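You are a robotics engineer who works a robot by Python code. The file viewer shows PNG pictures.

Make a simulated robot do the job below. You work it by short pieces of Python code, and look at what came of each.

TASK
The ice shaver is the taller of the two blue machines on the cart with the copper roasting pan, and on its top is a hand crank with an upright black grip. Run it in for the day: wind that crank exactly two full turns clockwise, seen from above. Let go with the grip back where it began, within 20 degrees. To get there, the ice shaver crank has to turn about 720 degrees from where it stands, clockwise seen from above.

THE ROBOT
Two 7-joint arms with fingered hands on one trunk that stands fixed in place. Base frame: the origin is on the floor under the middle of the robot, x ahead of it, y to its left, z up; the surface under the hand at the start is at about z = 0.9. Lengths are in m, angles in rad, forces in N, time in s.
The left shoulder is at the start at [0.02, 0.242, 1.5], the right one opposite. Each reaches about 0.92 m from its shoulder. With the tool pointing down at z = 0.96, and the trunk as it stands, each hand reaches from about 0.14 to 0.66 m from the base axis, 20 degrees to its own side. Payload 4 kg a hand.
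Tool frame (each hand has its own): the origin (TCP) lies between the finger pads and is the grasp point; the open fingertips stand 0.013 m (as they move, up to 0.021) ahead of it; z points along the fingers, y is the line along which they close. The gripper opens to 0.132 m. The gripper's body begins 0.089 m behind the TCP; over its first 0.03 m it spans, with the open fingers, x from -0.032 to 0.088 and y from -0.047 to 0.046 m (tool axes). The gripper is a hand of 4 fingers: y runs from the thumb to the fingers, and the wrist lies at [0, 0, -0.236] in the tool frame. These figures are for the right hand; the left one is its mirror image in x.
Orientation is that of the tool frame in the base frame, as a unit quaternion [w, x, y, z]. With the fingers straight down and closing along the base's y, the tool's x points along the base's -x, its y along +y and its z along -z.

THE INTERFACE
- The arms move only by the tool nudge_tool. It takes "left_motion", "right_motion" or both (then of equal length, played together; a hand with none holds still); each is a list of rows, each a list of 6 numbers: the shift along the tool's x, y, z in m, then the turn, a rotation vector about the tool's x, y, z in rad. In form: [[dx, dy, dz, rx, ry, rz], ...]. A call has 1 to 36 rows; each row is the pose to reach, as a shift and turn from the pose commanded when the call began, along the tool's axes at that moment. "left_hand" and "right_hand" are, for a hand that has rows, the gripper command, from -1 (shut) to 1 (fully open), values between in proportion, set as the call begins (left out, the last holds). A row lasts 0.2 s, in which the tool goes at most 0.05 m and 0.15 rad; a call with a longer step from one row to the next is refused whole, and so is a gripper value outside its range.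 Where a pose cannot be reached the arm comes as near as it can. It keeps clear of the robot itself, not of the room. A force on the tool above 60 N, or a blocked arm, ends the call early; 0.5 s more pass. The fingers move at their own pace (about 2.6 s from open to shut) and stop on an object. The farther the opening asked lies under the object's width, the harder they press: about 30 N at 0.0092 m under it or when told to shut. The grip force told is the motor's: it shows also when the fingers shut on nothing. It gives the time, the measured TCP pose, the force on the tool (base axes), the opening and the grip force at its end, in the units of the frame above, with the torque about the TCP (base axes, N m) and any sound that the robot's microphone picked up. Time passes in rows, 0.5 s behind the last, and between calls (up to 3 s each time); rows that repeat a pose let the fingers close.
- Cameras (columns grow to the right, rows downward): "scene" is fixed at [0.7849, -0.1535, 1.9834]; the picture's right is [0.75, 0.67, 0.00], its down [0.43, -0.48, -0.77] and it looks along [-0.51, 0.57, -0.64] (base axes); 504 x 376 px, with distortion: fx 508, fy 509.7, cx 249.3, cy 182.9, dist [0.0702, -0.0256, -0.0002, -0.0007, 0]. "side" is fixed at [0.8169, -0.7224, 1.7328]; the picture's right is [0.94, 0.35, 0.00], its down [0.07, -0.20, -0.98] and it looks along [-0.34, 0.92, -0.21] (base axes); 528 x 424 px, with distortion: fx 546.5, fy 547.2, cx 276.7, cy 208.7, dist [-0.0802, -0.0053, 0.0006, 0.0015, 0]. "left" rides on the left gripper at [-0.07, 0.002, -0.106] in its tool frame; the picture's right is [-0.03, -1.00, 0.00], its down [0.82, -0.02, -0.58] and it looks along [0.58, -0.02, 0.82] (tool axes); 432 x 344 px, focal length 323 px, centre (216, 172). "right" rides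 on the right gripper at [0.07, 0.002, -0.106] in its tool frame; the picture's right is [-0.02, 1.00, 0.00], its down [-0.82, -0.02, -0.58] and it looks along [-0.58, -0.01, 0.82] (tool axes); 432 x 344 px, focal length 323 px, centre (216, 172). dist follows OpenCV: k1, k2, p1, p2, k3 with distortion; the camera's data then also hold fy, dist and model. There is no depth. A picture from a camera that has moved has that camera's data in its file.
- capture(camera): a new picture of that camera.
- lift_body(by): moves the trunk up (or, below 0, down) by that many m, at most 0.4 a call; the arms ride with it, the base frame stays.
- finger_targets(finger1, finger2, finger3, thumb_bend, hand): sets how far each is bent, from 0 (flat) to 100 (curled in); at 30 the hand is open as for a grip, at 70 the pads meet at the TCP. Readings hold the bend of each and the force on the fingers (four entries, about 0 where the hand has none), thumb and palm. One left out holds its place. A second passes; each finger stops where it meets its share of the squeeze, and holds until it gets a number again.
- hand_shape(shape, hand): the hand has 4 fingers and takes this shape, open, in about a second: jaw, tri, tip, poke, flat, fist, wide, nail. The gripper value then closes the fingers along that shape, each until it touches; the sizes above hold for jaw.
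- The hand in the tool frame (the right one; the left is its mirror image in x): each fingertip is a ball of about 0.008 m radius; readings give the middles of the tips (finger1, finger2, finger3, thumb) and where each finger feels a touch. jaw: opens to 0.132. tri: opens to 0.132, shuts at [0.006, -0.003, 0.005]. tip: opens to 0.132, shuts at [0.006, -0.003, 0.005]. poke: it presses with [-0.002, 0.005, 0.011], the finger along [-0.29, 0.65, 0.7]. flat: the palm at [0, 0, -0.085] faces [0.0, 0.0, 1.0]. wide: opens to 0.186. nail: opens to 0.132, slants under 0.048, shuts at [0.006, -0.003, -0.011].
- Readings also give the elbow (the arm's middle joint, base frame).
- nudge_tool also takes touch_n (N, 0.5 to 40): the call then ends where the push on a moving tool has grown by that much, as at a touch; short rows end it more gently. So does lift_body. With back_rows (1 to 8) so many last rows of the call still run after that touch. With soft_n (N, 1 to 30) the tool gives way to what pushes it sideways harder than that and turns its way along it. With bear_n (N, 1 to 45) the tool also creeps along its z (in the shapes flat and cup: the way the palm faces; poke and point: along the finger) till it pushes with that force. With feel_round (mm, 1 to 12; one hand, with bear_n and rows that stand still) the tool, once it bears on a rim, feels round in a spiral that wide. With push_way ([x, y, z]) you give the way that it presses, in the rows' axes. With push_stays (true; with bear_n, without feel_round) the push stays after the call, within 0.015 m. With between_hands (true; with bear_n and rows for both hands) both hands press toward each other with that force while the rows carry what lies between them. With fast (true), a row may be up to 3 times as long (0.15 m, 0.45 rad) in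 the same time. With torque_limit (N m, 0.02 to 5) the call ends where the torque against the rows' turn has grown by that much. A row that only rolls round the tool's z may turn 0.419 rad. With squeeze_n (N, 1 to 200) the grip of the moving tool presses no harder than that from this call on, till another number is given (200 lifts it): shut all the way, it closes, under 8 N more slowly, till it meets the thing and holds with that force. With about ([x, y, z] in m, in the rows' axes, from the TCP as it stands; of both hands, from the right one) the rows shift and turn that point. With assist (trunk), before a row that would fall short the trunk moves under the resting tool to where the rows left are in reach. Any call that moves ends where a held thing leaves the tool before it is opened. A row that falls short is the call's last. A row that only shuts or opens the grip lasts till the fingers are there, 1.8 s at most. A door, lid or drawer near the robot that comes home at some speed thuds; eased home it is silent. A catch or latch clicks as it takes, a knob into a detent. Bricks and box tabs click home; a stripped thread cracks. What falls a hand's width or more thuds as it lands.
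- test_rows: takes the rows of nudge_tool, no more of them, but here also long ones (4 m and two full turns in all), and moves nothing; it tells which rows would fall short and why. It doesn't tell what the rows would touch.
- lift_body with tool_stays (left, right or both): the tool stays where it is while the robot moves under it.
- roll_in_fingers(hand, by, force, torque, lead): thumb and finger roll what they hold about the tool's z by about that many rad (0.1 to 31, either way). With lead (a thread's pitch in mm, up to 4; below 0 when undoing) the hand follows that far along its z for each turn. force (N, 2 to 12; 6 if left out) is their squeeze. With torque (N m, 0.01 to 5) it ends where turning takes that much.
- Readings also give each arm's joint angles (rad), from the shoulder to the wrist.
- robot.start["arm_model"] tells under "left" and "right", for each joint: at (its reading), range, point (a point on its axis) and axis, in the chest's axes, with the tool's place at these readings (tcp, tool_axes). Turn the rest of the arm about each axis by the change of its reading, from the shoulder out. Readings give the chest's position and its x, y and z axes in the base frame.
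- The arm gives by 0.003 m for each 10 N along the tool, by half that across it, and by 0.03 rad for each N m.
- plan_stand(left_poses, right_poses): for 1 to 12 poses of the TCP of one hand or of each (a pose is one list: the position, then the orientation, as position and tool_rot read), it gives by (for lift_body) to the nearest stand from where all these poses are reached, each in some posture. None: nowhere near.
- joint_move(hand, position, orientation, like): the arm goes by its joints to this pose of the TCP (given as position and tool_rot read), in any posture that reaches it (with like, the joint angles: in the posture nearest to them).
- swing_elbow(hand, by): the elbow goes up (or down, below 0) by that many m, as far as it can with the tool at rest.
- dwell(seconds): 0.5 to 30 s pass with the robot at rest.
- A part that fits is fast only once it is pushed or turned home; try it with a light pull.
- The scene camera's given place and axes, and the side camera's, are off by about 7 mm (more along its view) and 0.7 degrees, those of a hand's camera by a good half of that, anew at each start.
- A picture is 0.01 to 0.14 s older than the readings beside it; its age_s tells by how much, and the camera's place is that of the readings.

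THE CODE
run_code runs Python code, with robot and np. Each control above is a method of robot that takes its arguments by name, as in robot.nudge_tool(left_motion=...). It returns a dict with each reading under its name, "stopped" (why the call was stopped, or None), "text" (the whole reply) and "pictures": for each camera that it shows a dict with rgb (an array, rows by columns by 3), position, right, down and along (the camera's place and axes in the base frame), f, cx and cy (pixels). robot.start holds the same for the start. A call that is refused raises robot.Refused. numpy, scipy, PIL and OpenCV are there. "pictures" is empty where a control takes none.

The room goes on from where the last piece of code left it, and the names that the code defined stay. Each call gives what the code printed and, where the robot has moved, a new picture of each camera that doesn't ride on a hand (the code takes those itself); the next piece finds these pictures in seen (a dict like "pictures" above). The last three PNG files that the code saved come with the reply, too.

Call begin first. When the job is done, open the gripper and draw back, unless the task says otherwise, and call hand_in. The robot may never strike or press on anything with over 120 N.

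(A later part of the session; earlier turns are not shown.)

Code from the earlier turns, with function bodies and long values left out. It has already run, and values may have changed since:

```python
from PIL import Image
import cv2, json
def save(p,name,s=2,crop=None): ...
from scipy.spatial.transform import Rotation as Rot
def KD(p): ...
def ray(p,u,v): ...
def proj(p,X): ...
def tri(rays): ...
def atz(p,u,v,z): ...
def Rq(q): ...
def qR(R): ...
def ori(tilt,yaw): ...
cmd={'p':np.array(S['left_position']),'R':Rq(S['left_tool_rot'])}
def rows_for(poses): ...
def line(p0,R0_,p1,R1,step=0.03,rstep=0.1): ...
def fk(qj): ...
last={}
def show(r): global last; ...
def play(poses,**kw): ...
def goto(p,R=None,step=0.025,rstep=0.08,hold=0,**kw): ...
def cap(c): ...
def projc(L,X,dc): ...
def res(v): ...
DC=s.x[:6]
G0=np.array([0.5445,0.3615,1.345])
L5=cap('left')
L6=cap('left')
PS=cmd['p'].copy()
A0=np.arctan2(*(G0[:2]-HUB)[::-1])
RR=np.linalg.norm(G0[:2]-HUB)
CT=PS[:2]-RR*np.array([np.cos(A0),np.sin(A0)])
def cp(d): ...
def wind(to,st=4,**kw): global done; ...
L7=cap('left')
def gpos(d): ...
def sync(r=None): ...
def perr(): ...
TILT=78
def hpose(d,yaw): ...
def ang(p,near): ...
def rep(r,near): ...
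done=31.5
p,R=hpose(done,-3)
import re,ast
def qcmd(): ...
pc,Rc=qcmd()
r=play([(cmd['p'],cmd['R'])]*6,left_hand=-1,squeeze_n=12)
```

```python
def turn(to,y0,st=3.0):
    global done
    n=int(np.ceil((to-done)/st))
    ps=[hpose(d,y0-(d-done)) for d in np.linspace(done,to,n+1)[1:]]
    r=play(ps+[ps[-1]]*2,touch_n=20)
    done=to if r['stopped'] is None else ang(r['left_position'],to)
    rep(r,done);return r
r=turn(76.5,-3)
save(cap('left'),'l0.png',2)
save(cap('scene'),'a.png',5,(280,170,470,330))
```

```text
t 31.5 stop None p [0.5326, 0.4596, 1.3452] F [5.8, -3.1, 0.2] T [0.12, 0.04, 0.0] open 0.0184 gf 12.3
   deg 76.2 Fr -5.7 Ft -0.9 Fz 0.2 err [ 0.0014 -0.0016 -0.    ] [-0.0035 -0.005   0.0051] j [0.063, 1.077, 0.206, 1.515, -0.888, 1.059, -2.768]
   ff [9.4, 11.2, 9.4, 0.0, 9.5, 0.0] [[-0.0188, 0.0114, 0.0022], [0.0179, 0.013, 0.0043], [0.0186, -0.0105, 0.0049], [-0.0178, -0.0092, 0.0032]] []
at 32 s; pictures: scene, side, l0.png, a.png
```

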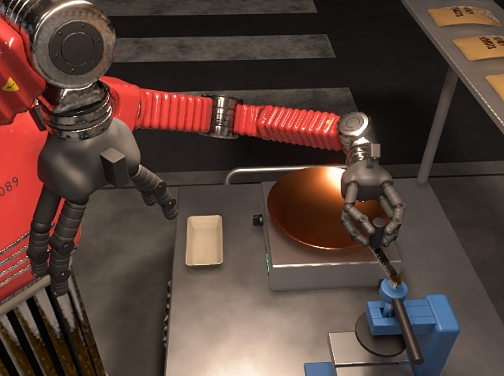

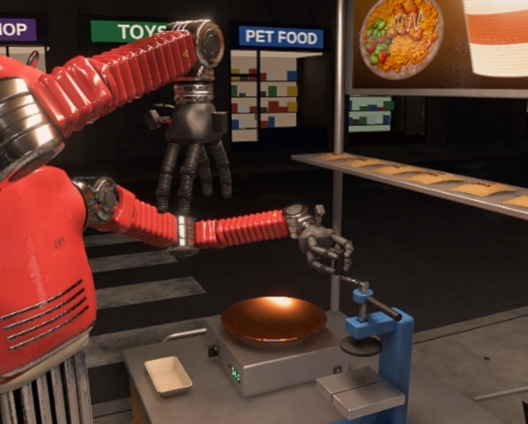

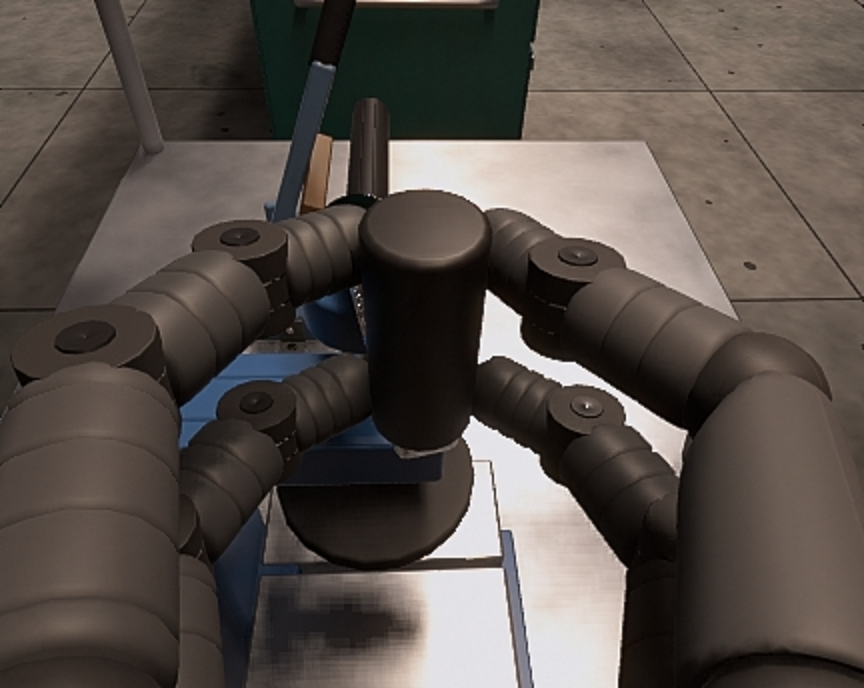

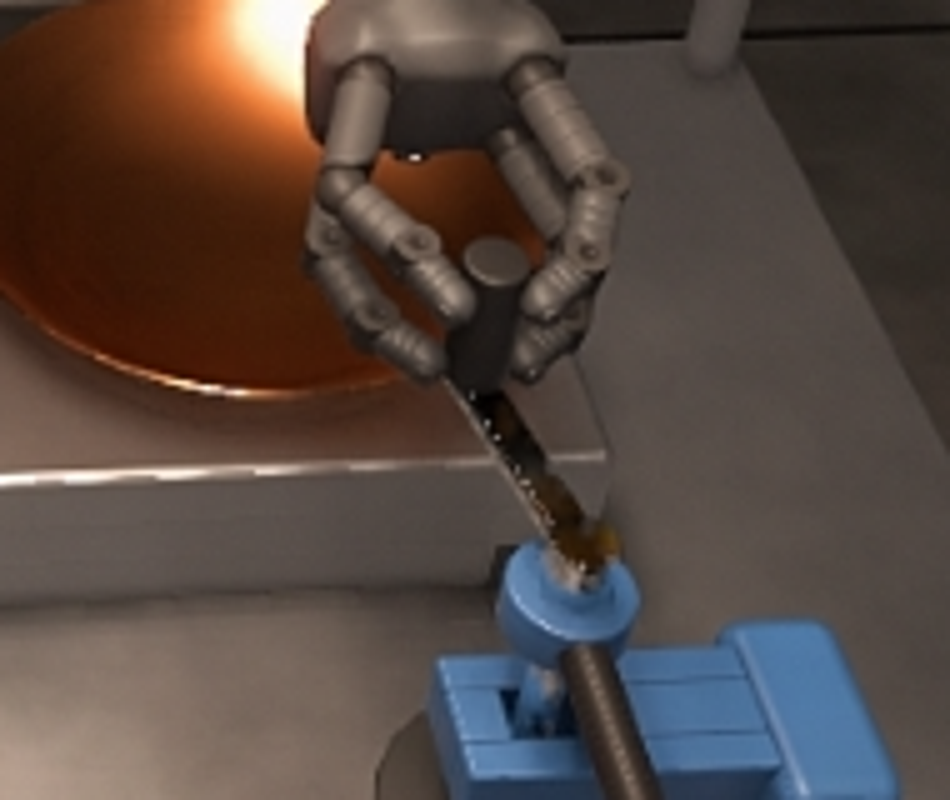

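```python
pics=[]
def stroke(by=45,cands=(3,0,6,-3,-6,10,-10)):
    global done
    r=play([(cmd['p'],cmd['R'])]*5,left_hand=-0.25)
    if r['stopped']: return False
    for y0 in cands:
        ps=line(cmd['p'],cmd['R'],*hpose(done,y0),0.01,0.2)+[hpose(done+s,y0-s) for s in np.linspace(0,by,6)[1:]]
        t=robot.test_rows(left_motion=rows_for(ps))['text']
        if t.startswith('every row'): break
    else:
        print('no reach',t);return False
    r=goto(*hpose(done,y0),step=0.006,rstep=0.07,hold=2)
    if r['stopped'] or np.linalg.norm(perr()[0])>0.004: print('bad pose',perr());return False
    r=play([(cmd['p'],cmd['R'])]*6,left_hand=-1,squeeze_n=12);print('y0',y0);rep(r,done)
    ff=r['left_finger forces']
    if r['stopped'] or min(ff[0],ff[1],ff[2],ff[4])<2 or not 0.012<r['left_opening']<0.025: print('bad grip');return False
    r=turn(done+by,y0)
    pics.append((done,cap('left')['rgb'],cap('scene')['rgb']))
    F=np.array(r.get('left_mean force',r['left_force']))
    return r['stopped'] is None and np.linalg.norm(F)<14 and 0.011<r['left_opening']<0.025
def sheet(n):
    ims=[]
    for d,l,s in pics[-n:]:
        s=cv2.resize(s[190:340,300:490],(432,344),interpolation=cv2.INTER_CUBIC)
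        im=np.vstack([l,s]).copy();cv2.putText(im,'%.0f'%d,(5,25),0,0.8,(255,255,0),2);ims.append(im)
    Image.fromarray(np.hstack(ims)).save('sheet.png')
for i in range(2):
    if not stroke(): break
sheet(2)
```

```text
t 34.9 stop None p [0.5322, 0.4586, 1.3449] F [-0.6, 0.6, 0.5] T [0.02, 0.01, -0.04] open 0.0492 gf 0.0
t 38.2 stop None p [0.5291, 0.4612, 1.3445] F [-0.1, -0.3, -0.8] T [-0.01, -0.02, 0.01] open 0.0492 gf 0.1
t 40.8 stop None p [0.5319, 0.4609, 1.346] F [1.8, -1.4, 0.3] T [-0.02, 0.11, -0.02] open 0.0163 gf 12.4
y0 3
   deg 76.8 Fr -1.0 Ft -0.2 Fz 0.3 err [0.0011 0.0004 0.0008] [-0.0085  0.0029  0.0026] j [-0.211, 0.862, 0.33, 2.208, -2.695, 0.73, -1.044]
   ff [10.1, 11.4, 12.2, 0.0, 11.0, 0.1] [[-0.0191, 0.0108, 0.0031], [0.0185, 0.0125, 0.0058], [0.0178, -0.0117, 0.0056], [-0.0188, -0.0113, 0.0035]] []
t 45.4 stop None p [0.5813, 0.4972, 1.3451] F [0.7, -3.9, 0.0] T [0.11, 0.16, 0.03] open 0.017 gf 11.7
   deg 121.5 Fr -3.2 Ft -0.7 Fz 0.1 err [ 0.0006 -0.0001 -0.0001] [-0.0008  0.0028  0.0111] j [0.346, 0.859, 0.276, 1.339, -1.264, 1.234, -2.649]
   ff [10.0, 11.9, 13.4, 0.0, 11.8, 0.0] [[-0.0186, 0.0103, 0.0032], [0.0178, 0.0115, 0.0046], [0.0175, -0.0113, 0.0069], [-0.0183, -0.0106, 0.0018]] []
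t 47.7 stop None p [0.5807, 0.4975, 1.3446] F [0.3, -1.1, 0.1] T [0.01, -0.02, -0.02] open 0.0494 gf 0.1
t 50.9 stop None p [0.581, 0.4973, 1.3462] F [-0.6, -0.1, -0.3] T [-0.01, 0.03, 0.0] open 0.0493 gf 0.0
t 53.3 stop None p [0.5825, 0.4968, 1.3455] F [2.1, -1.8, 0.7] T [-0.04, 0.08, -0.02] open 0.0194 gf 12.1
y0 3
   deg 122.2 Fr -0.9 Ft 0.1 Fz 0.6 err [0.002  0.0002 0.0003] [-0.0038 -0.001   0.0064] j [0.066, 0.658, 0.34, 1.997, -2.505, 0.813, -1.484]
   ff [9.2, 11.0, 12.4, 0.0, 9.9, 0.0] [[-0.018, 0.0095, 0.0021], [0.0181, 0.0107, 0.0055], [0.0198, -0.0137, 0.0049], [-0.0176, -0.0119, 0.0015]] []
t 57.0 stop None p [0.6412, 0.4885, 1.3446] F [0.5, -0.4, 0.5] T [0.1, 0.13, 0.03] open 0.0192 gf 12.5
   deg 165.4 Fr 0.1 Ft -0.6 Fz 0.8 err [-0.0002  0.0007 -0.0006] [-0.0061 -0.0008  0.0023] j [0.599, 0.852, 0.031, 1.122, -1.246, 1.194, -2.726]
   ff [8.7, 12.9, 13.5, 0.0, 9.2, 0.1] [[-0.0182, 0.0082, 0.0012], [0.019, 0.0095, 0.0036], [0.0192, -0.0142, 0.0049], [-0.0182, -0.012, 0.0024]] []
at 57 s; pictures: scene, side, sheet.png
```

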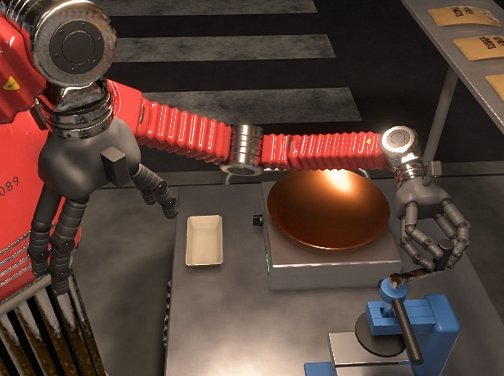

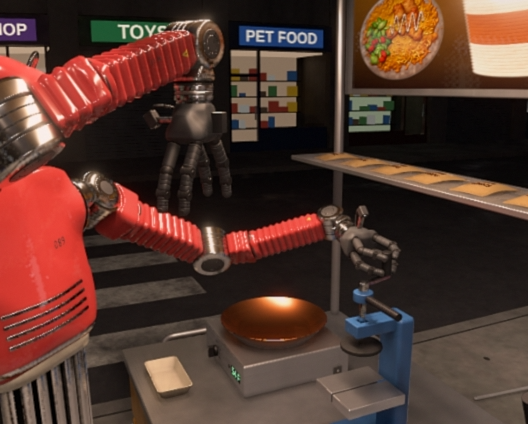

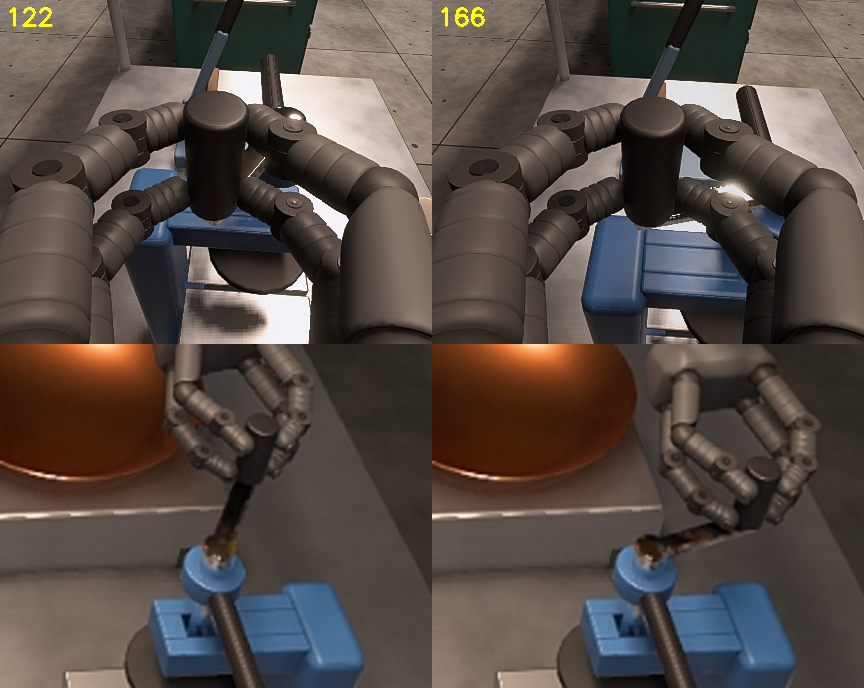

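```python
def stroke(by=45,cands=(3,0,6,-3,-6,10,-10)):
    global done
    r=play([(cmd['p'],cmd['R'])]*5,left_hand=-0.25)
    if r['stopped']: return False
    for y0 in cands:
        ps=line(cmd['p'],cmd['R'],*hpose(done,y0),0.01,0.2)+[hpose(done+s,y0-s) for s in np.linspace(0,by,6)[1:]]
        t=robot.test_rows(left_motion=rows_for(ps))['text']
        if t.startswith('every row'): break
    else:
        print('no reach',t);return False
    r=goto(*hpose(done,y0),step=0.006,rstep=0.06,hold=2,touch_n=6)
    if r['stopped'] or np.linalg.norm(perr()[0])>0.004: print('bad pose',perr());return False
    r=play([(cmd['p'],cmd['R'])]*6,left_hand=-1,squeeze_n=12);print('y0',y0);rep(r,done)
    ff=r['left_finger forces']
    if r['stopped'] or min(ff[0],ff[1],ff[2],ff[4])<2 or not 0.012<r['left_opening']<0.025: print('bad grip');return False
    r=turn(done+by,y0)
    pics.append((done,cap('left')['rgb'],cap('scene')['rgb']))
    F=np.array(r.get('left_mean force',r['left_force']))
    return r['stopped'] is None and np.linalg.norm(F)<14 and 0.011<r['left_opening']<0.025
print(stroke())
sheet(1)
save(cap('side'),'b.png',6,(290,200,430,340))
```

```text
t 59.1 stop None p [0.6408, 0.4881, 1.3447] F [0.0, -0.4, 0.5] T [0.05, 0.01, 0.0] open 0.051 gf 0.0
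t 62.6 stop None p [0.641, 0.4883, 1.3448] F [0.0, 0.3, -0.3] T [0.06, -0.03, -0.02] open 0.0499 gf 0.0
t 64.9 stop None p [0.6415, 0.4872, 1.3451] F [1.9, 0.0, -0.1] T [0.05, 0.05, 0.02] open 0.0125 gf 12.1
y0 3
   deg 166.1 Fr 0.2 Ft 0.7 Fz 0.1 err [ 0.0003  0.0001 -0.0001] [-0.0038  0.0002  0.0063] j [0.251, 0.721, 0.126, 1.824, -2.58, 0.744, -1.384]
   ff [8.1, 11.9, 11.7, 0.1, 10.7, 0.0] [[-0.0186, 0.0086, 0.0007], [0.0194, 0.012, 0.0028], [0.0191, -0.0115, 0.0038], [-0.0178, -0.0102, -0.0022]] []
t 68.5 stop None p [0.6797, 0.4402, 1.3451] F [4.8, 0.4, 0.3] T [0.14, 0.08, 0.05] open 0.0121 gf 11.6
   deg 209.9 Fr 3.6 Ft -0.5 Fz 0.7 err [ 0.0021  0.0021 -0.0001] [-0.0037 -0.0004  0.0093] j [0.684, 0.824, -0.143, 1.134, -1.237, 1.063, -2.691]
   ff [8.5, 12.6, 10.8, 0.1, 7.9, 0.0] [[-0.0176, 0.0093, 0.0003], [0.0198, 0.0122, 0.0026], [0.0182, -0.0095, 0.0033], [-0.0181, -0.0094, -0.0028]] []
True
at 69 s; pictures: scene, side, sheet.png, b.png
```

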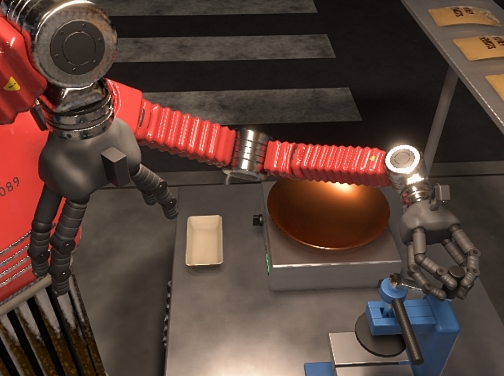

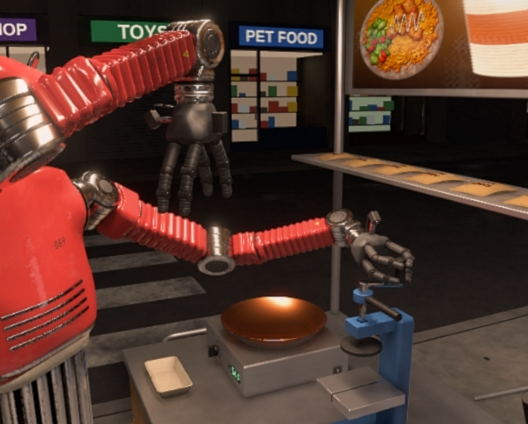

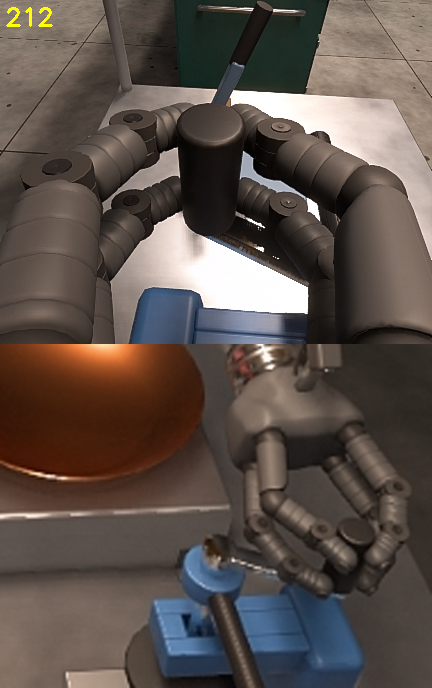

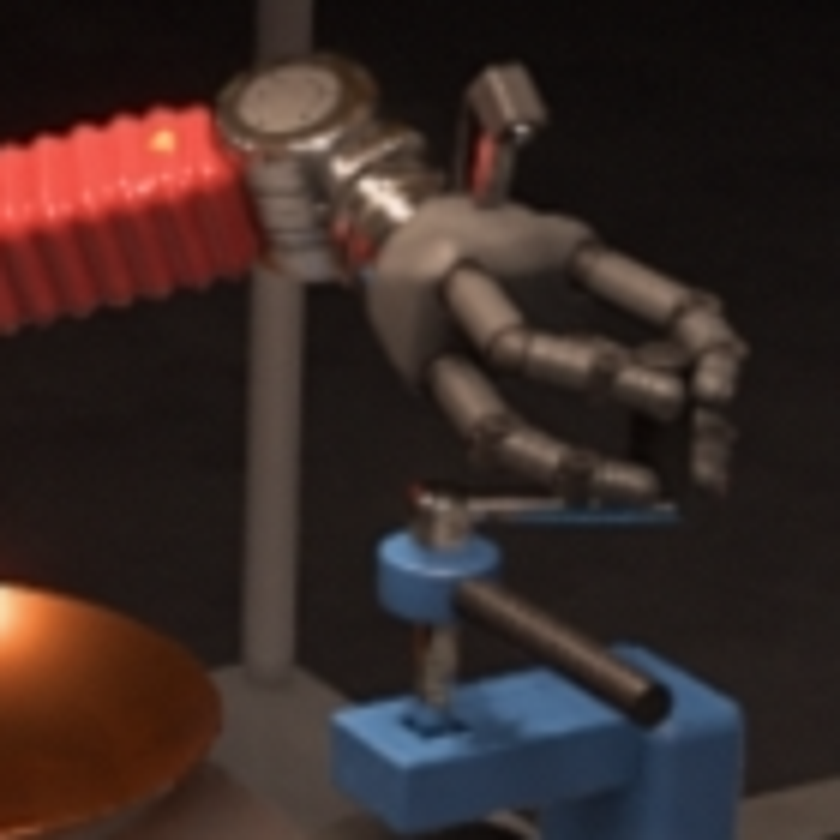

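```python
def est():
    t=np.array(last['left_touch']);m=t.mean(0)
    loc=np.array([0,m[1],0.001+(m[2]-0.0038)*1.6])
    g=np.array(last['left_position'])+Rq(last['left_tool_rot']).apply(loc)
    print('   est angle %.1f radius %.4f'%(ang(g,done),np.linalg.norm(g[:2]-CT)),g)
    return ang(g,done)
done=est()
for i in range(2):
    ok=stroke()
    if not ok: break
    done=est()
sheet(2)
save(cap('side'),'b.png',6,(270,200,410,340))
```

```text
est angle 207.5 radius 0.0809 [0.6774 0.4431 1.3459]
t 71.3 stop None p [0.6792, 0.4401, 1.3451] F [-0.4, 0.3, -0.2] T [0.01, 0.0, -0.02] open 0.0493 gf 0.0
t 74.8 stop None p [0.6761, 0.4455, 1.3455] F [-0.6, 0.0, -1.2] T [-0.03, -0.01, 0.01] open 0.0494 gf 0.1
t 77.1 stop None p [0.6773, 0.4433, 1.3457] F [2.2, 0.8, 0.6] T [0.05, 0.06, 0.01] open 0.016 gf 12.4
y0 3
   deg 207.3 Fr 0.7 Ft 0.1 Fz -0.0 err [0.0015 0.0004 0.0005] [-0.0023  0.0018  0.0076] j [0.384, 0.696, -0.049, 1.782, -2.731, 0.761, -1.243]
   ff [9.4, 10.9, 9.8, 0.0, 9.6, 0.0] [[-0.0177, 0.0102, 0.0015], [0.0189, 0.0122, 0.0036], [0.0191, -0.0104, 0.0038], [-0.0178, -0.0094, 0.0004]] []
t 80.7 stop None p [0.6738, 0.3832, 1.3461] F [5.3, -0.6, 1.8] T [0.12, 0.03, 0.0] open 0.0155 gf 12.1
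   deg 250.8 Fr 5.2 Ft -0.9 Fz 1.3 err [0.003  0.0008 0.0009] [-0.0041 -0.0049  0.0082] j [0.618, 0.88, -0.271, 1.346, -1.196, 0.862, -2.583]
   ff [9.4, 12.8, 9.8, 0.0, 10.0, 0.1] [[-0.0171, 0.0107, 0.0019], [0.0194, 0.0115, 0.0038], [0.0189, -0.0108, 0.0042], [-0.018, -0.0099, 0.001]] []
   est angle 250.4 radius 0.0810 [0.6735 0.3839 1.3462]
t 84.3 stop None p [0.6737, 0.3833, 1.3461] F [0.8, -0.5, -0.1] T [0.0, 0.01, -0.02] open 0.0503 gf 0.0
t 88.2 stop None p [0.6726, 0.3854, 1.346] F [1.3, -0.3, -0.4] T [0.01, 0.01, 0.0] open 0.0507 gf 0.1
t 90.7 stop None p [0.6723, 0.3856, 1.346] F [2.8, -0.6, 0.5] T [0.0, 0.09, 0.02] open 0.0193 gf 12.6
y0 3
   deg 249.7 Fr 0.7 Ft 0.0 Fz -0.1 err [0.0005 0.0014 0.0008] [-0.0034 -0.0026  0.0092] j [0.408, 0.243, 0.178, 1.878, -2.862, 0.956, -1.625]
   ff [9.2, 9.9, 9.9, 0.0, 10.1, 0.0] [[-0.0181, 0.0093, 0.0018], [0.0182, 0.0109, 0.0042], [0.0174, -0.0124, 0.0041], [-0.0174, -0.0117, 0.0011]] []
t 94.4 stop None p [0.629, 0.3433, 1.3458] F [3.5, -2.8, -1.0] T [0.08, 0.1, 0.02] open 0.0194 gf 11.8
   deg 294.2 Fr 4.5 Ft -1.3 Fz 0.2 err [ 0.0024 -0.0004  0.0006] [-0.0034  0.0011  0.0062] j [0.422, 0.599, 0.161, 1.623, -1.639, 1.112, -2.36]
   ff [9.3, 10.0, 11.0, 0.0, 9.6, 0.1] [[-0.0178, 0.0085, 0.0021], [0.0181, 0.0106, 0.0042], [0.0185, -0.013, 0.0039], [-0.0178, -0.012, 0.0023]] []
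   est angle 295.1 radius 0.0812 [0.628  0.3422 1.3458]
at 94 s; pictures: scene, side, sheet.png, b.png
```

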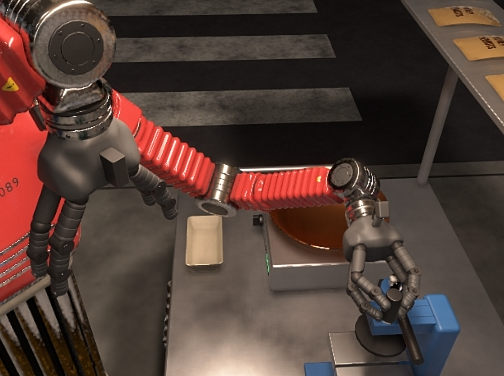

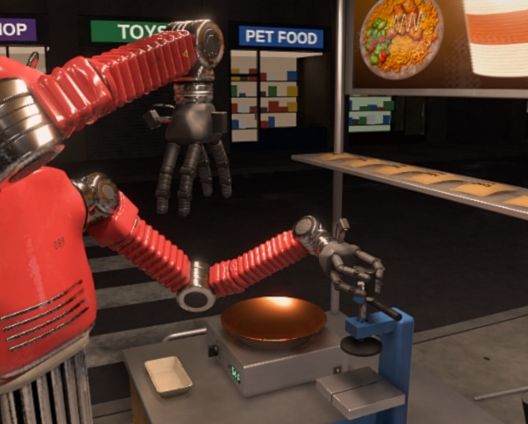

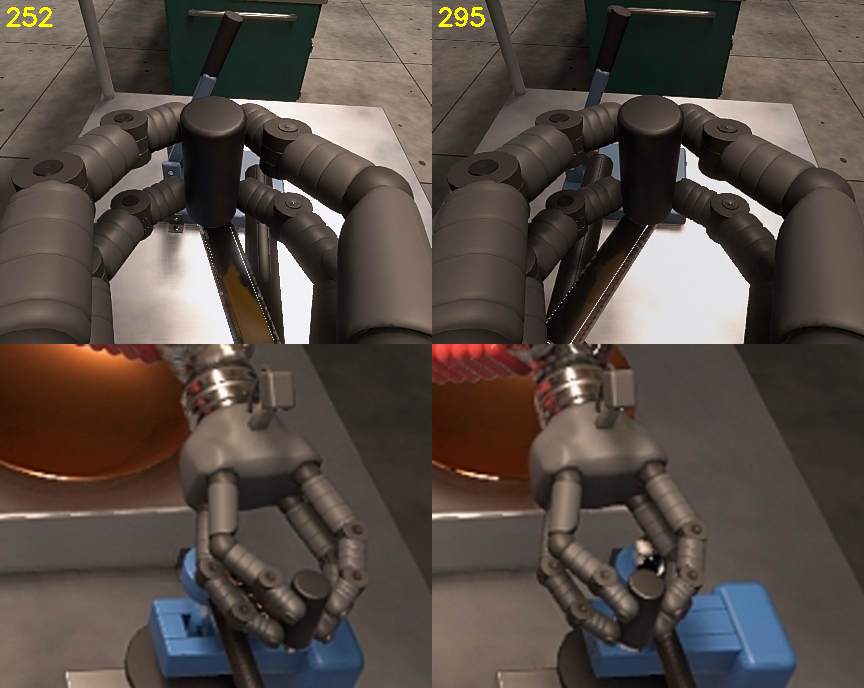

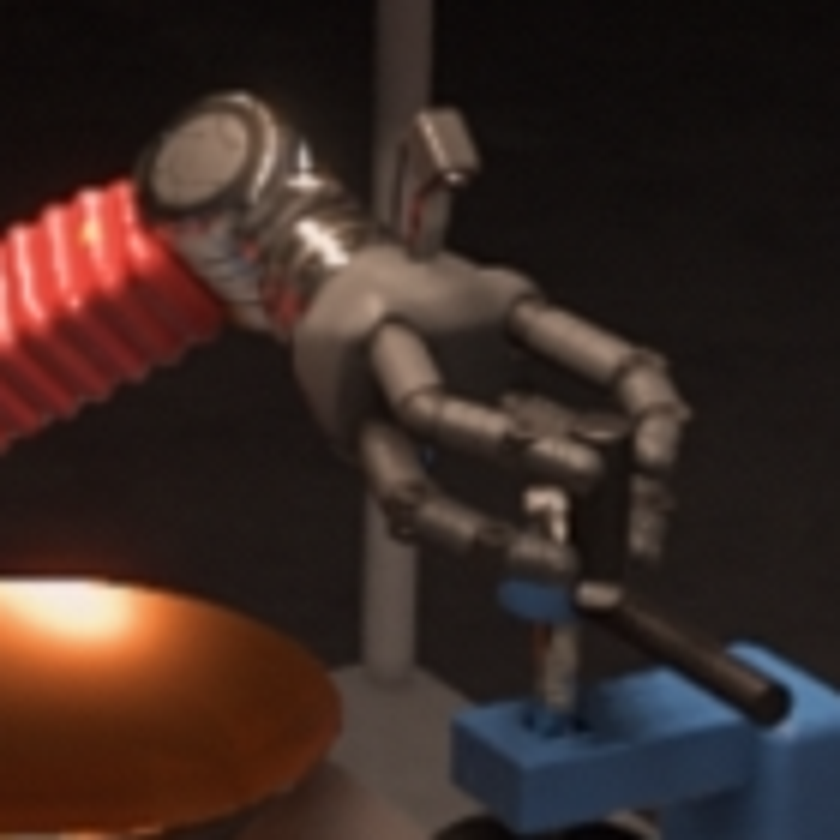

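```python
print(last['left_elbow'])
CT=CT+np.array([0.0012,-0.0005]);RR=0.080
for by in (40,40):
    ok=stroke(by,cands=(-10,-7,-13,-4,0))
    print(last['left_elbow'])
    if not ok: break
    done=est()
sheet(2)
```

```text
[0.1671, 0.4509, 1.2501]
t 96.6 stop None p [0.628, 0.3445, 1.3478] F [-0.6, -0.2, 0.3] T [-0.02, -0.01, -0.02] open 0.0511 gf 0.1
t 99.3 stop None p [0.6283, 0.3428, 1.3467] F [0.6, -0.1, 1.0] T [0.02, 0.01, 0.01] open 0.0512 gf 0.0
t 101.8 stop None p [0.6291, 0.3436, 1.346] F [2.4, -1.5, -0.7] T [0.03, 0.08, 0.01] open 0.0187 gf 11.9
y0 -10
   deg 294.7 Fr 0.5 Ft -0.1 Fz -0.0 err [0.0013 0.0005 0.0008] [-0.0001 -0.0019  0.0122] j [0.286, 0.396, 0.147, 2.009, -2.555, 0.958, -1.669]
   ff [9.0, 10.5, 10.4, 0.0, 9.7, 0.1] [[-0.0185, 0.0075, 0.0016], [0.0194, 0.0101, 0.003], [0.018, -0.0135, 0.0039], [-0.0178, -0.0119, 0.0]] []
t 105.5 stop None p [0.5739, 0.3419, 1.3464] F [0.2, -2.4, 0.1] T [0.06, 0.02, 0.0] open 0.0181 gf 11.9
   deg 334.9 Fr 3.7 Ft -1.7 Fz 0.1 err [ 0.0005 -0.0018  0.0012] [-0.0033 -0.0034  0.0057] j [0.316, 0.684, 0.206, 1.684, -1.435, 1.183, -2.442]
   ff [8.2, 10.3, 10.2, 0.1, 9.4, 0.0] [[-0.0178, 0.0083, 0.001], [0.0198, 0.0106, 0.003], [0.0194, -0.0133, 0.0029], [-0.0186, -0.0124, -0.0009]] []
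[0.1343, 0.4716, 1.2516]
   est angle 337.1 radius 0.0813 [0.5709 0.3428 1.3469]
t 107.6 stop None p [0.5742, 0.3435, 1.3472] F [0.2, -0.9, -0.5] T [0.01, 0.01, 0.01] open 0.0502 gf 0.0
t 110.6 stop None p [0.5706, 0.3447, 1.3471] F [-0.1, -0.4, 0.0] T [0.0, 0.02, -0.01] open 0.0503 gf 0.1
t 113.5 stop None p [0.5724, 0.3457, 1.3467] F [1.6, 1.1, 0.9] T [0.04, 0.07, -0.02] open 0.0203 gf 10.5
y0 -10
   deg 336.9 Fr -0.1 Ft -0.4 Fz 0.2 err [0.002  0.0015 0.0015] [-0.0016  0.0026  0.0081] j [0.127, 0.452, 0.208, 2.192, -2.527, 0.977, -1.59]
   ff [7.1, 9.5, 8.1, 0.1, 7.1, 0.0] [[-0.0179, 0.0093, 0.0003], [0.0192, 0.0099, 0.0034], [0.0196, -0.0123, 0.0042], [-0.0181, -0.0116, -0.0005]] []
t 116.9 stop None p [0.5307, 0.3812, 1.3458] F [3.3, -0.3, 2.8] T [0.14, 0.04, -0.04] open 0.0191 gf 11.7
   deg 377.5 Fr -2.9 Ft -1.7 Fz 1.9 err [ 0.0005 -0.0002  0.0006] [ 0.0029 -0.0018  0.0125] j [0.154, 0.782, 0.323, 1.733, -1.297, 1.183, -2.491]
   ff [8.3, 12.1, 9.0, 0.0, 7.1, 0.0] [[-0.0184, 0.0084, 0.0007], [0.0188, 0.0111, 0.0044], [0.0189, -0.0127, 0.0038], [-0.0183, -0.0114, 0.0001]] []
[0.0851, 0.4992, 1.2607]
   est angle 378.3 radius 0.0813 [0.5289 0.3815 1.3461]
at 117 s; pictures: scene, side, sheet.png
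```

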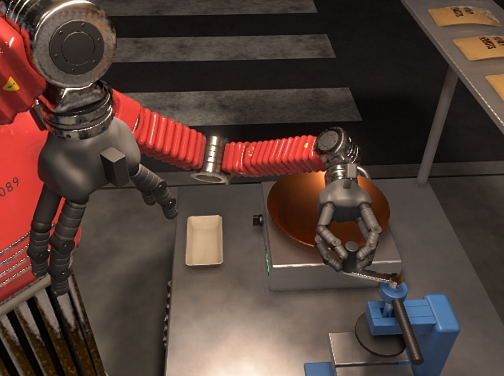

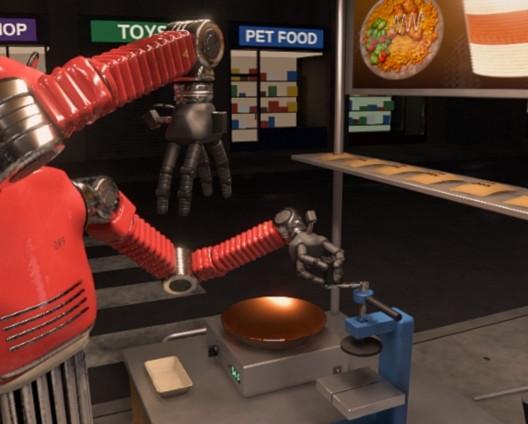

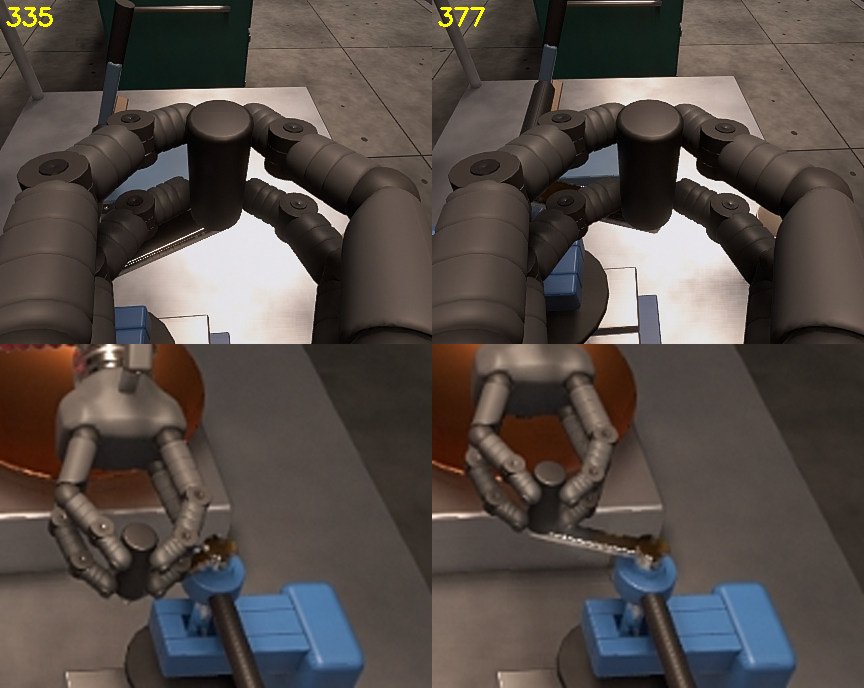

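```python
RR=0.0805
for k,y in zip((8,7,6,5),(-5,0,2,2)):
    ok=stroke((720-done)/k,cands=(y,y-3,y+3,y-6,y+6))
    print(last['left_elbow'])
    if not ok: break
    done=est()
sheet(4)
```

```text
t 119.1 stop None p [0.5305, 0.3812, 1.3462] F [-0.1, 0.2, -0.2] T [0.05, 0.0, 0.01] open 0.049 gf 0.1
t 122.6 stop None p [0.5296, 0.3823, 1.3457] F [0.4, -0.6, 0.0] T [0.0, 0.01, 0.0] open 0.0489 gf 0.0
t 124.9 stop None p [0.5299, 0.382, 1.3449] F [1.8, -2.2, 0.3] T [0.09, 0.08, -0.05] open 0.0153 gf 11.4
y0 -5
   deg 378.3 Fr -0.1 Ft -0.8 Fz 0.0 err [ 0.0013  0.     -0.0003] [-0.001   0.0019  0.0091] j [-0.017, 0.487, 0.325, 2.297, -2.545, 0.967, -1.52]
   ff [9.3, 11.8, 10.9, 0.0, 11.0, 0.0] [[-0.0183, 0.0115, 0.0021], [0.019, 0.0131, 0.0043], [0.018, -0.0109, 0.0029], [-0.0182, -0.0096, 0.0011]] []
t 128.5 stop None p [0.5247, 0.4389, 1.3442] F [1.1, -2.3, 0.1] T [0.09, 0.06, -0.07] open 0.0147 gf 12.1
   deg 420.2 Fr -2.8 Ft -1.8 Fz 0.2 err [ 0.0013 -0.0021 -0.001 ] [ 0.0007 -0.0041  0.0062] j [0.103, 0.873, 0.372, 1.614, -1.175, 1.194, -2.595]
   ff [10.1, 12.3, 10.9, 0.0, 10.0, 0.1] [[-0.0181, 0.0114, 0.0019], [0.0194, 0.0128, 0.0037], [0.0184, -0.0114, 0.0039], [-0.0186, -0.0092, 0.001]] []
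[0.0705, 0.5181, 1.2839]
   est angle 421.1 radius 0.0798 [0.5248 0.4401 1.3444]
t 130.9 stop None p [0.5224, 0.4413, 1.3445] F [1.5, -0.1, -0.6] T [-0.01, 0.01, -0.01] open 0.0488 gf 0.0
t 134.4 stop None p [0.5225, 0.4396, 1.3452] F [0.1, 0.2, 1.1] T [-0.01, 0.03, 0.0] open 0.049 gf 0.1
t 136.8 stop None p [0.5245, 0.4393, 1.3451] F [2.3, -0.5, -0.3] T [0.04, 0.03, 0.01] open 0.0168 gf 12.1
y0 0
   deg 420.4 Fr -0.7 Ft 0.0 Fz 0.1 err [ 0.0014 -0.001  -0.0001] [-0.0044  0.0016  0.0118] j [-0.093, 0.59, 0.403, 2.25, -2.534, 0.89, -1.435]
   ff [9.4, 11.1, 10.5, 0.0, 10.0, 0.0] [[-0.018, 0.0134, 0.0016], [0.0179, 0.013, 0.0052], [0.018, -0.0105, 0.0057], [-0.0185, -0.0087, 0.0023]] []
t 140.4 stop None p [0.5585, 0.4864, 1.3464] F [2.9, -4.2, 0.7] T [0.14, 0.09, -0.02] open 0.0162 gf 11.7
   deg 462.9 Fr -4.8 Ft -1.4 Fz 0.9 err [-0.0005 -0.0012  0.0012] [-0.0067 -0.0049  0.0099] j [0.201, 0.955, 0.257, 1.438, -1.11, 1.126, -2.665]
   ff [10.1, 11.2, 11.5, 0.0, 10.5, 0.1] [[-0.018, 0.0119, 0.0015], [0.0182, 0.0146, 0.0057], [0.0185, -0.0101, 0.0055], [-0.0177, -0.0094, 0.0017]] []
[0.0891, 0.5349, 1.3075]
   est angle 464.2 radius 0.0805 [0.5602 0.4873 1.3463]
t 143.7 stop None p [0.5595, 0.4881, 1.3452] F [-0.1, 0.8, -0.3] T [-0.02, -0.01, 0.0] open 0.0492 gf 0.1
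t 147.1 stop None p [0.5577, 0.4882, 1.3466] F [-0.5, 0.5, 0.9] T [-0.01, 0.02, -0.05] open 0.0493 gf 0.0
t 149.4 stop None p [0.5592, 0.4867, 1.3459] F [1.6, -1.8, 0.0] T [-0.04, -0.03, -0.03] open 0.0178 gf 11.8
y0 2
   deg 463.4 Fr -0.8 Ft -0.0 Fz 0.3 err [-0.     -0.0005  0.0007] [ 0.0011 -0.0025  0.002 ] j [-0.061, 0.764, 0.344, 2.07, -2.51, 0.745, -1.347]
   ff [10.0, 10.4, 10.7, 0.1, 10.9, 0.1] [[-0.0181, 0.0112, 0.0034], [0.0179, 0.0125, 0.005], [0.0187, -0.0119, 0.0049], [-0.0177, -0.0111, 0.0041]] []
t 153.1 stop None p [0.6149, 0.4975, 1.3468] F [-1.8, -3.8, 0.4] T [0.08, 0.05, 0.01] open 0.0178 gf 11.3
   deg 504.6 Fr -3.7 Ft -1.3 Fz -0.1 err [-0.0023 -0.0001  0.0016] [-0.001   0.0036  0.0112] j [0.461, 0.972, -0.003, 1.236, -1.091, 1.075, -2.721]
   ff [9.6, 10.5, 12.5, 0.0, 11.8, 0.0] [[-0.0182, 0.0102, 0.003], [0.0186, 0.012, 0.0053], [0.019, -0.013, 0.0054], [-0.0181, -0.0118, 0.003]] []
[0.1363, 0.5327, 1.3311]
   est angle 505.4 radius 0.0791 [0.6157 0.496  1.3465]
t 155.6 stop None p [0.6168, 0.4984, 1.3453] F [1.3, 0.9, 0.0] T [0.01, 0.01, -0.01] open 0.05 gf 0.1
t 158.9 stop None p [0.6132, 0.4992, 1.3462] F [0.0, 0.0, -0.1] T [0.0, -0.03, -0.02] open 0.0503 gf 0.0
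t 161.4 stop None p [0.6152, 0.4975, 1.3464] F [1.1, -0.8, 0.0] T [-0.04, 0.04, 0.02] open 0.0213 gf 8.6
y0 2
   deg 504.9 Fr -0.7 Ft 0.2 Fz 0.7 err [0.0003 0.0002 0.0012] [-0.0041  0.0031  0.0082] j [0.112, 0.908, 0.112, 1.887, -2.56, 0.641, -1.196]
   ff [7.9, 9.0, 9.8, 0.0, 8.3, 0.0] [[-0.0174, 0.0086, 0.0025], [0.0183, 0.0098, 0.0057], [0.0188, -0.014, 0.0051], [-0.0175, -0.0128, 0.0034]] []
t 165.3 stop None p [0.6651, 0.4682, 1.3458] F [0.0, 0.2, -0.4] T [0.03, 0.12, 0.0] open 0.0214 gf 8.0
   deg 546.8 Fr -0.6 Ft -0.7 Fz 0.1 err [-0.0001  0.0013  0.0006] [-0.0046  0.0036  0.0106] j [0.67, 0.941, -0.251, 1.127, -1.061, 1.005, -2.745]
   ff [7.3, 8.2, 8.9, 0.0, 6.7, 0.1] [[-0.018, 0.0092, 0.0014], [0.0177, 0.0099, 0.005], [0.0191, -0.0146, 0.005], [-0.0177, -0.0121, 0.0029]] []
[0.1817, 0.5235, 1.3482]
   est angle 547.6 radius 0.0792 [0.6643 0.4663 1.3457]
at 165 s; pictures: scene, side, sheet.png
```

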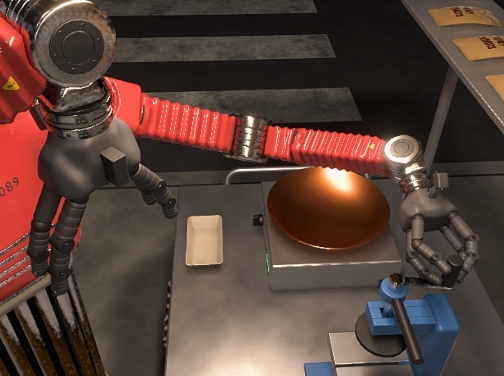

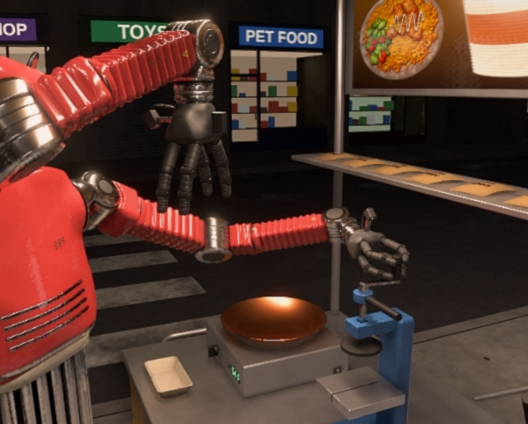

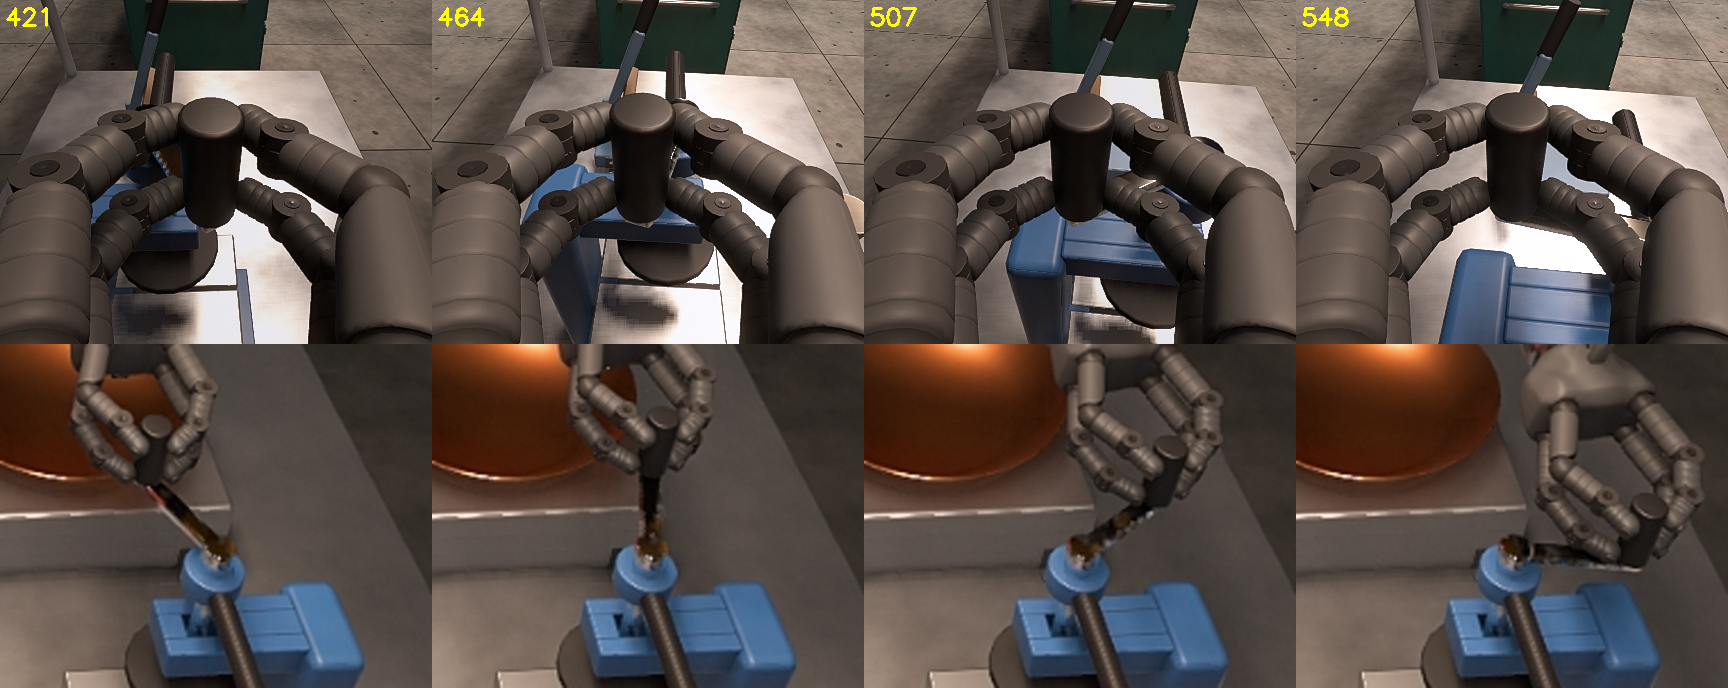

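```python
for k,y in zip((4,3,2,1),(-1,-5,-9,-9)):
    ok=stroke((720-done)/k,cands=(y,y-3,y+3,y-6,y+6))
    print(last['left_elbow'])
    if not ok: break
    done=est()
sheet(4)
```

```text
t 167.4 stop None p [0.665, 0.4681, 1.3458] F [-0.1, 0.9, -0.1] T [0.02, 0.0, 0.04] open 0.0492 gf 0.0
t 170.5 stop None p [0.663, 0.4686, 1.3468] F [-0.3, -0.4, 0.2] T [-0.01, 0.01, 0.04] open 0.0491 gf 0.0
t 173.0 stop None p [0.665, 0.4701, 1.3462] F [2.8, 0.8, 1.3] T [0.03, 0.05, 0.04] open 0.0195 gf 12.0
y0 -1
   deg 545.8 Fr 0.3 Ft 0.4 Fz 0.1 err [0.0006 0.003  0.001 ] [-0.0049  0.0032  0.0109] j [0.361, 0.979, -0.208, 1.756, -2.609, 0.564, -1.059]
   ff [10.2, 10.6, 10.5, 0.0, 9.7, 0.1] [[-0.0175, 0.0058, 0.0037], [0.0197, 0.0077, 0.0044], [0.0194, -0.0163, 0.0035], [-0.0172, -0.0141, 0.001]] []
t 176.5 stop None p [0.6838, 0.4117, 1.3455] F [5.7, -0.4, 1.0] T [0.13, 0.08, 0.05] open 0.0194 gf 11.7
   deg 589.5 Fr 5.2 Ft -0.7 Fz 1.3 err [0.0029 0.0008 0.0003] [-0.0006 -0.0017  0.008 ] j [0.754, 0.925, -0.428, 1.161, -1.002, 0.929, -2.754]
   ff [10.0, 12.5, 9.8, 0.0, 9.0, 0.0] [[-0.0179, 0.0074, 0.0019], [0.0189, 0.0086, 0.0033], [0.0189, -0.0147, 0.0041], [-0.0176, -0.0143, 0.0003]] []
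[0.1908, 0.5192, 1.3547]
   est angle 590.8 radius 0.0796 [0.6807 0.4102 1.3458]
t 179.5 stop None p [0.6835, 0.412, 1.3456] F [-0.1, -0.9, 0.6] T [0.03, -0.01, -0.02] open 0.0498 gf 0.1
t 182.6 stop None p [0.6802, 0.4116, 1.3473] F [-0.8, 0.1, 0.5] T [0.01, -0.02, -0.01] open 0.0498 gf 0.0
t 184.9 stop None p [0.681, 0.4119, 1.345] F [2.3, -0.3, 0.7] T [0.03, 0.03, -0.01] open 0.0187 gf 12.1
y0 -5
   deg 589.5 Fr 0.5 Ft 0.3 Fz -0.1 err [ 0.0004  0.0017 -0.0002] [-0.0023  0.002   0.0107] j [0.489, 0.96, -0.379, 1.766, -2.667, 0.569, -0.983]
   ff [9.3, 10.6, 10.4, 0.0, 9.7, 0.1] [[-0.0185, 0.0081, 0.0018], [0.0193, 0.0107, 0.0044], [0.0191, -0.0136, 0.0041], [-0.0184, -0.0125, 0.0019]] []
t 188.5 stop None p [0.6548, 0.3579, 1.3453] F [3.6, -2.1, 0.4] T [0.07, 0.02, 0.03] open 0.0187 gf 11.9
   deg 633.5 Fr 4.3 Ft -1.0 Fz -0.2 err [ 0.001  -0.0004  0.0001] [-0.0031  0.0027  0.0063] j [0.726, 1.021, -0.574, 1.363, -0.871, 0.798, -2.742]
   ff [9.7, 11.0, 10.6, 0.1, 9.5, 0.0] [[-0.0182, 0.0081, 0.0016], [0.0191, 0.0097, 0.0036], [0.0192, -0.013, 0.0044], [-0.0182, -0.0118, 0.0006]] []
[0.1741, 0.5343, 1.3694]
   est angle 634.8 radius 0.0795 [0.6528 0.3574 1.3455]
t 191.7 stop None p [0.6544, 0.3578, 1.3453] F [0.5, 0.4, 0.0] T [-0.01, 0.0, -0.02] open 0.0501 gf 0.1
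t 195.8 stop None p [0.6536, 0.358, 1.3469] F [0.6, 0.2, -0.3] T [0.01, -0.01, 0.03] open 0.0501 gf 0.1
t 198.2 stop None p [0.6536, 0.3571, 1.3459] F [1.4, -2.5, 0.2] T [-0.02, 0.03, -0.02] open 0.0184 gf 12.7
y0 -9
   deg 634.6 Fr 0.7 Ft -0.1 Fz 0.1 err [0.0011 0.0003 0.0007] [-0.0054  0.0042  0.0082] j [0.332, 0.569, 0.01, 1.913, -2.555, 0.831, -1.496]
   ff [8.8, 11.0, 11.2, 0.0, 9.7, 0.1] [[-0.0186, 0.0102, 0.0022], [0.0182, 0.0116, 0.0053], [0.0195, -0.0124, 0.0041], [-0.0175, -0.0098, 0.0015]] []
t 201.8 stop None p [0.5987, 0.3385, 1.3459] F [1.4, -3.8, 1.1] T [0.07, 0.12, -0.01] open 0.0184 gf 11.6
   deg 677.1 Fr 4.1 Ft -1.6 Fz 0.6 err [0.0011 0.     0.0007] [-0.0012  0.0031  0.0098] j [0.401, 0.826, -0.019, 1.58, -1.264, 1.045, -2.524]
   ff [9.0, 10.8, 11.7, 0.0, 9.2, 0.0] [[-0.0189, 0.0104, 0.0028], [0.0176, 0.0116, 0.0053], [0.018, -0.0114, 0.0042], [-0.0189, -0.01, 0.0017]] []
[0.1403, 0.5015, 1.291]
   est angle 676.7 radius 0.0800 [0.5991 0.3382 1.3458]
t 204.4 stop None p [0.5976, 0.3372, 1.3458] F [0.6, -0.4, 0.7] T [0.03, -0.01, -0.03] open 0.0508 gf 0.1
t 207.7 stop None p [0.5982, 0.339, 1.3476] F [1.1, -0.3, 0.1] T [0.01, 0.02, 0.0] open 0.0507 gf 0.0
t 210.8 stop None p [0.5985, 0.3387, 1.3474] F [1.5, -1.8, 0.2] T [0.01, 0.04, -0.01] open 0.0182 gf 12.5
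y0 -9
   deg 677.2 Fr 0.1 Ft -0.4 Fz 0.4 err [0.0003 0.0009 0.0022] [-0.0067 -0.0001  0.0126] j [0.176, 0.613, 0.037, 2.121, -2.637, 0.853, -1.351]
   ff [9.1, 9.9, 10.5, 0.1, 8.6, 0.0] [[-0.0183, 0.0092, 0.0008], [0.0185, 0.0107, 0.0038], [0.0189, -0.0131, 0.0026], [-0.0183, -0.0107, 0.0003]] []
t 214.5 stop None p [0.5447, 0.3628, 1.3459] F [1.8, 0.1, 0.2] T [0.09, 0.02, -0.03] open 0.0173 gf 12.5
   deg 720.8 Fr -0.5 Ft -1.7 Fz 0.8 err [0.0007 0.0009 0.0007] [-0.0033 -0.0015  0.0073] j [0.173, 0.962, 0.098, 1.696, -1.084, 0.997, -2.592]
   ff [9.0, 11.4, 10.1, 0.1, 7.9, 0.0] [[-0.0186, 0.0074, 0.0007], [0.0188, 0.0102, 0.0038], [0.0185, -0.0117, 0.0038], [-0.0179, -0.0108, -0.0014]] []
[0.0847, 0.5332, 1.3111]
   est angle 722.5 radius 0.0803 [0.5423 0.3638 1.3464]
at 214 s; pictures: scene, side, sheet.png
```

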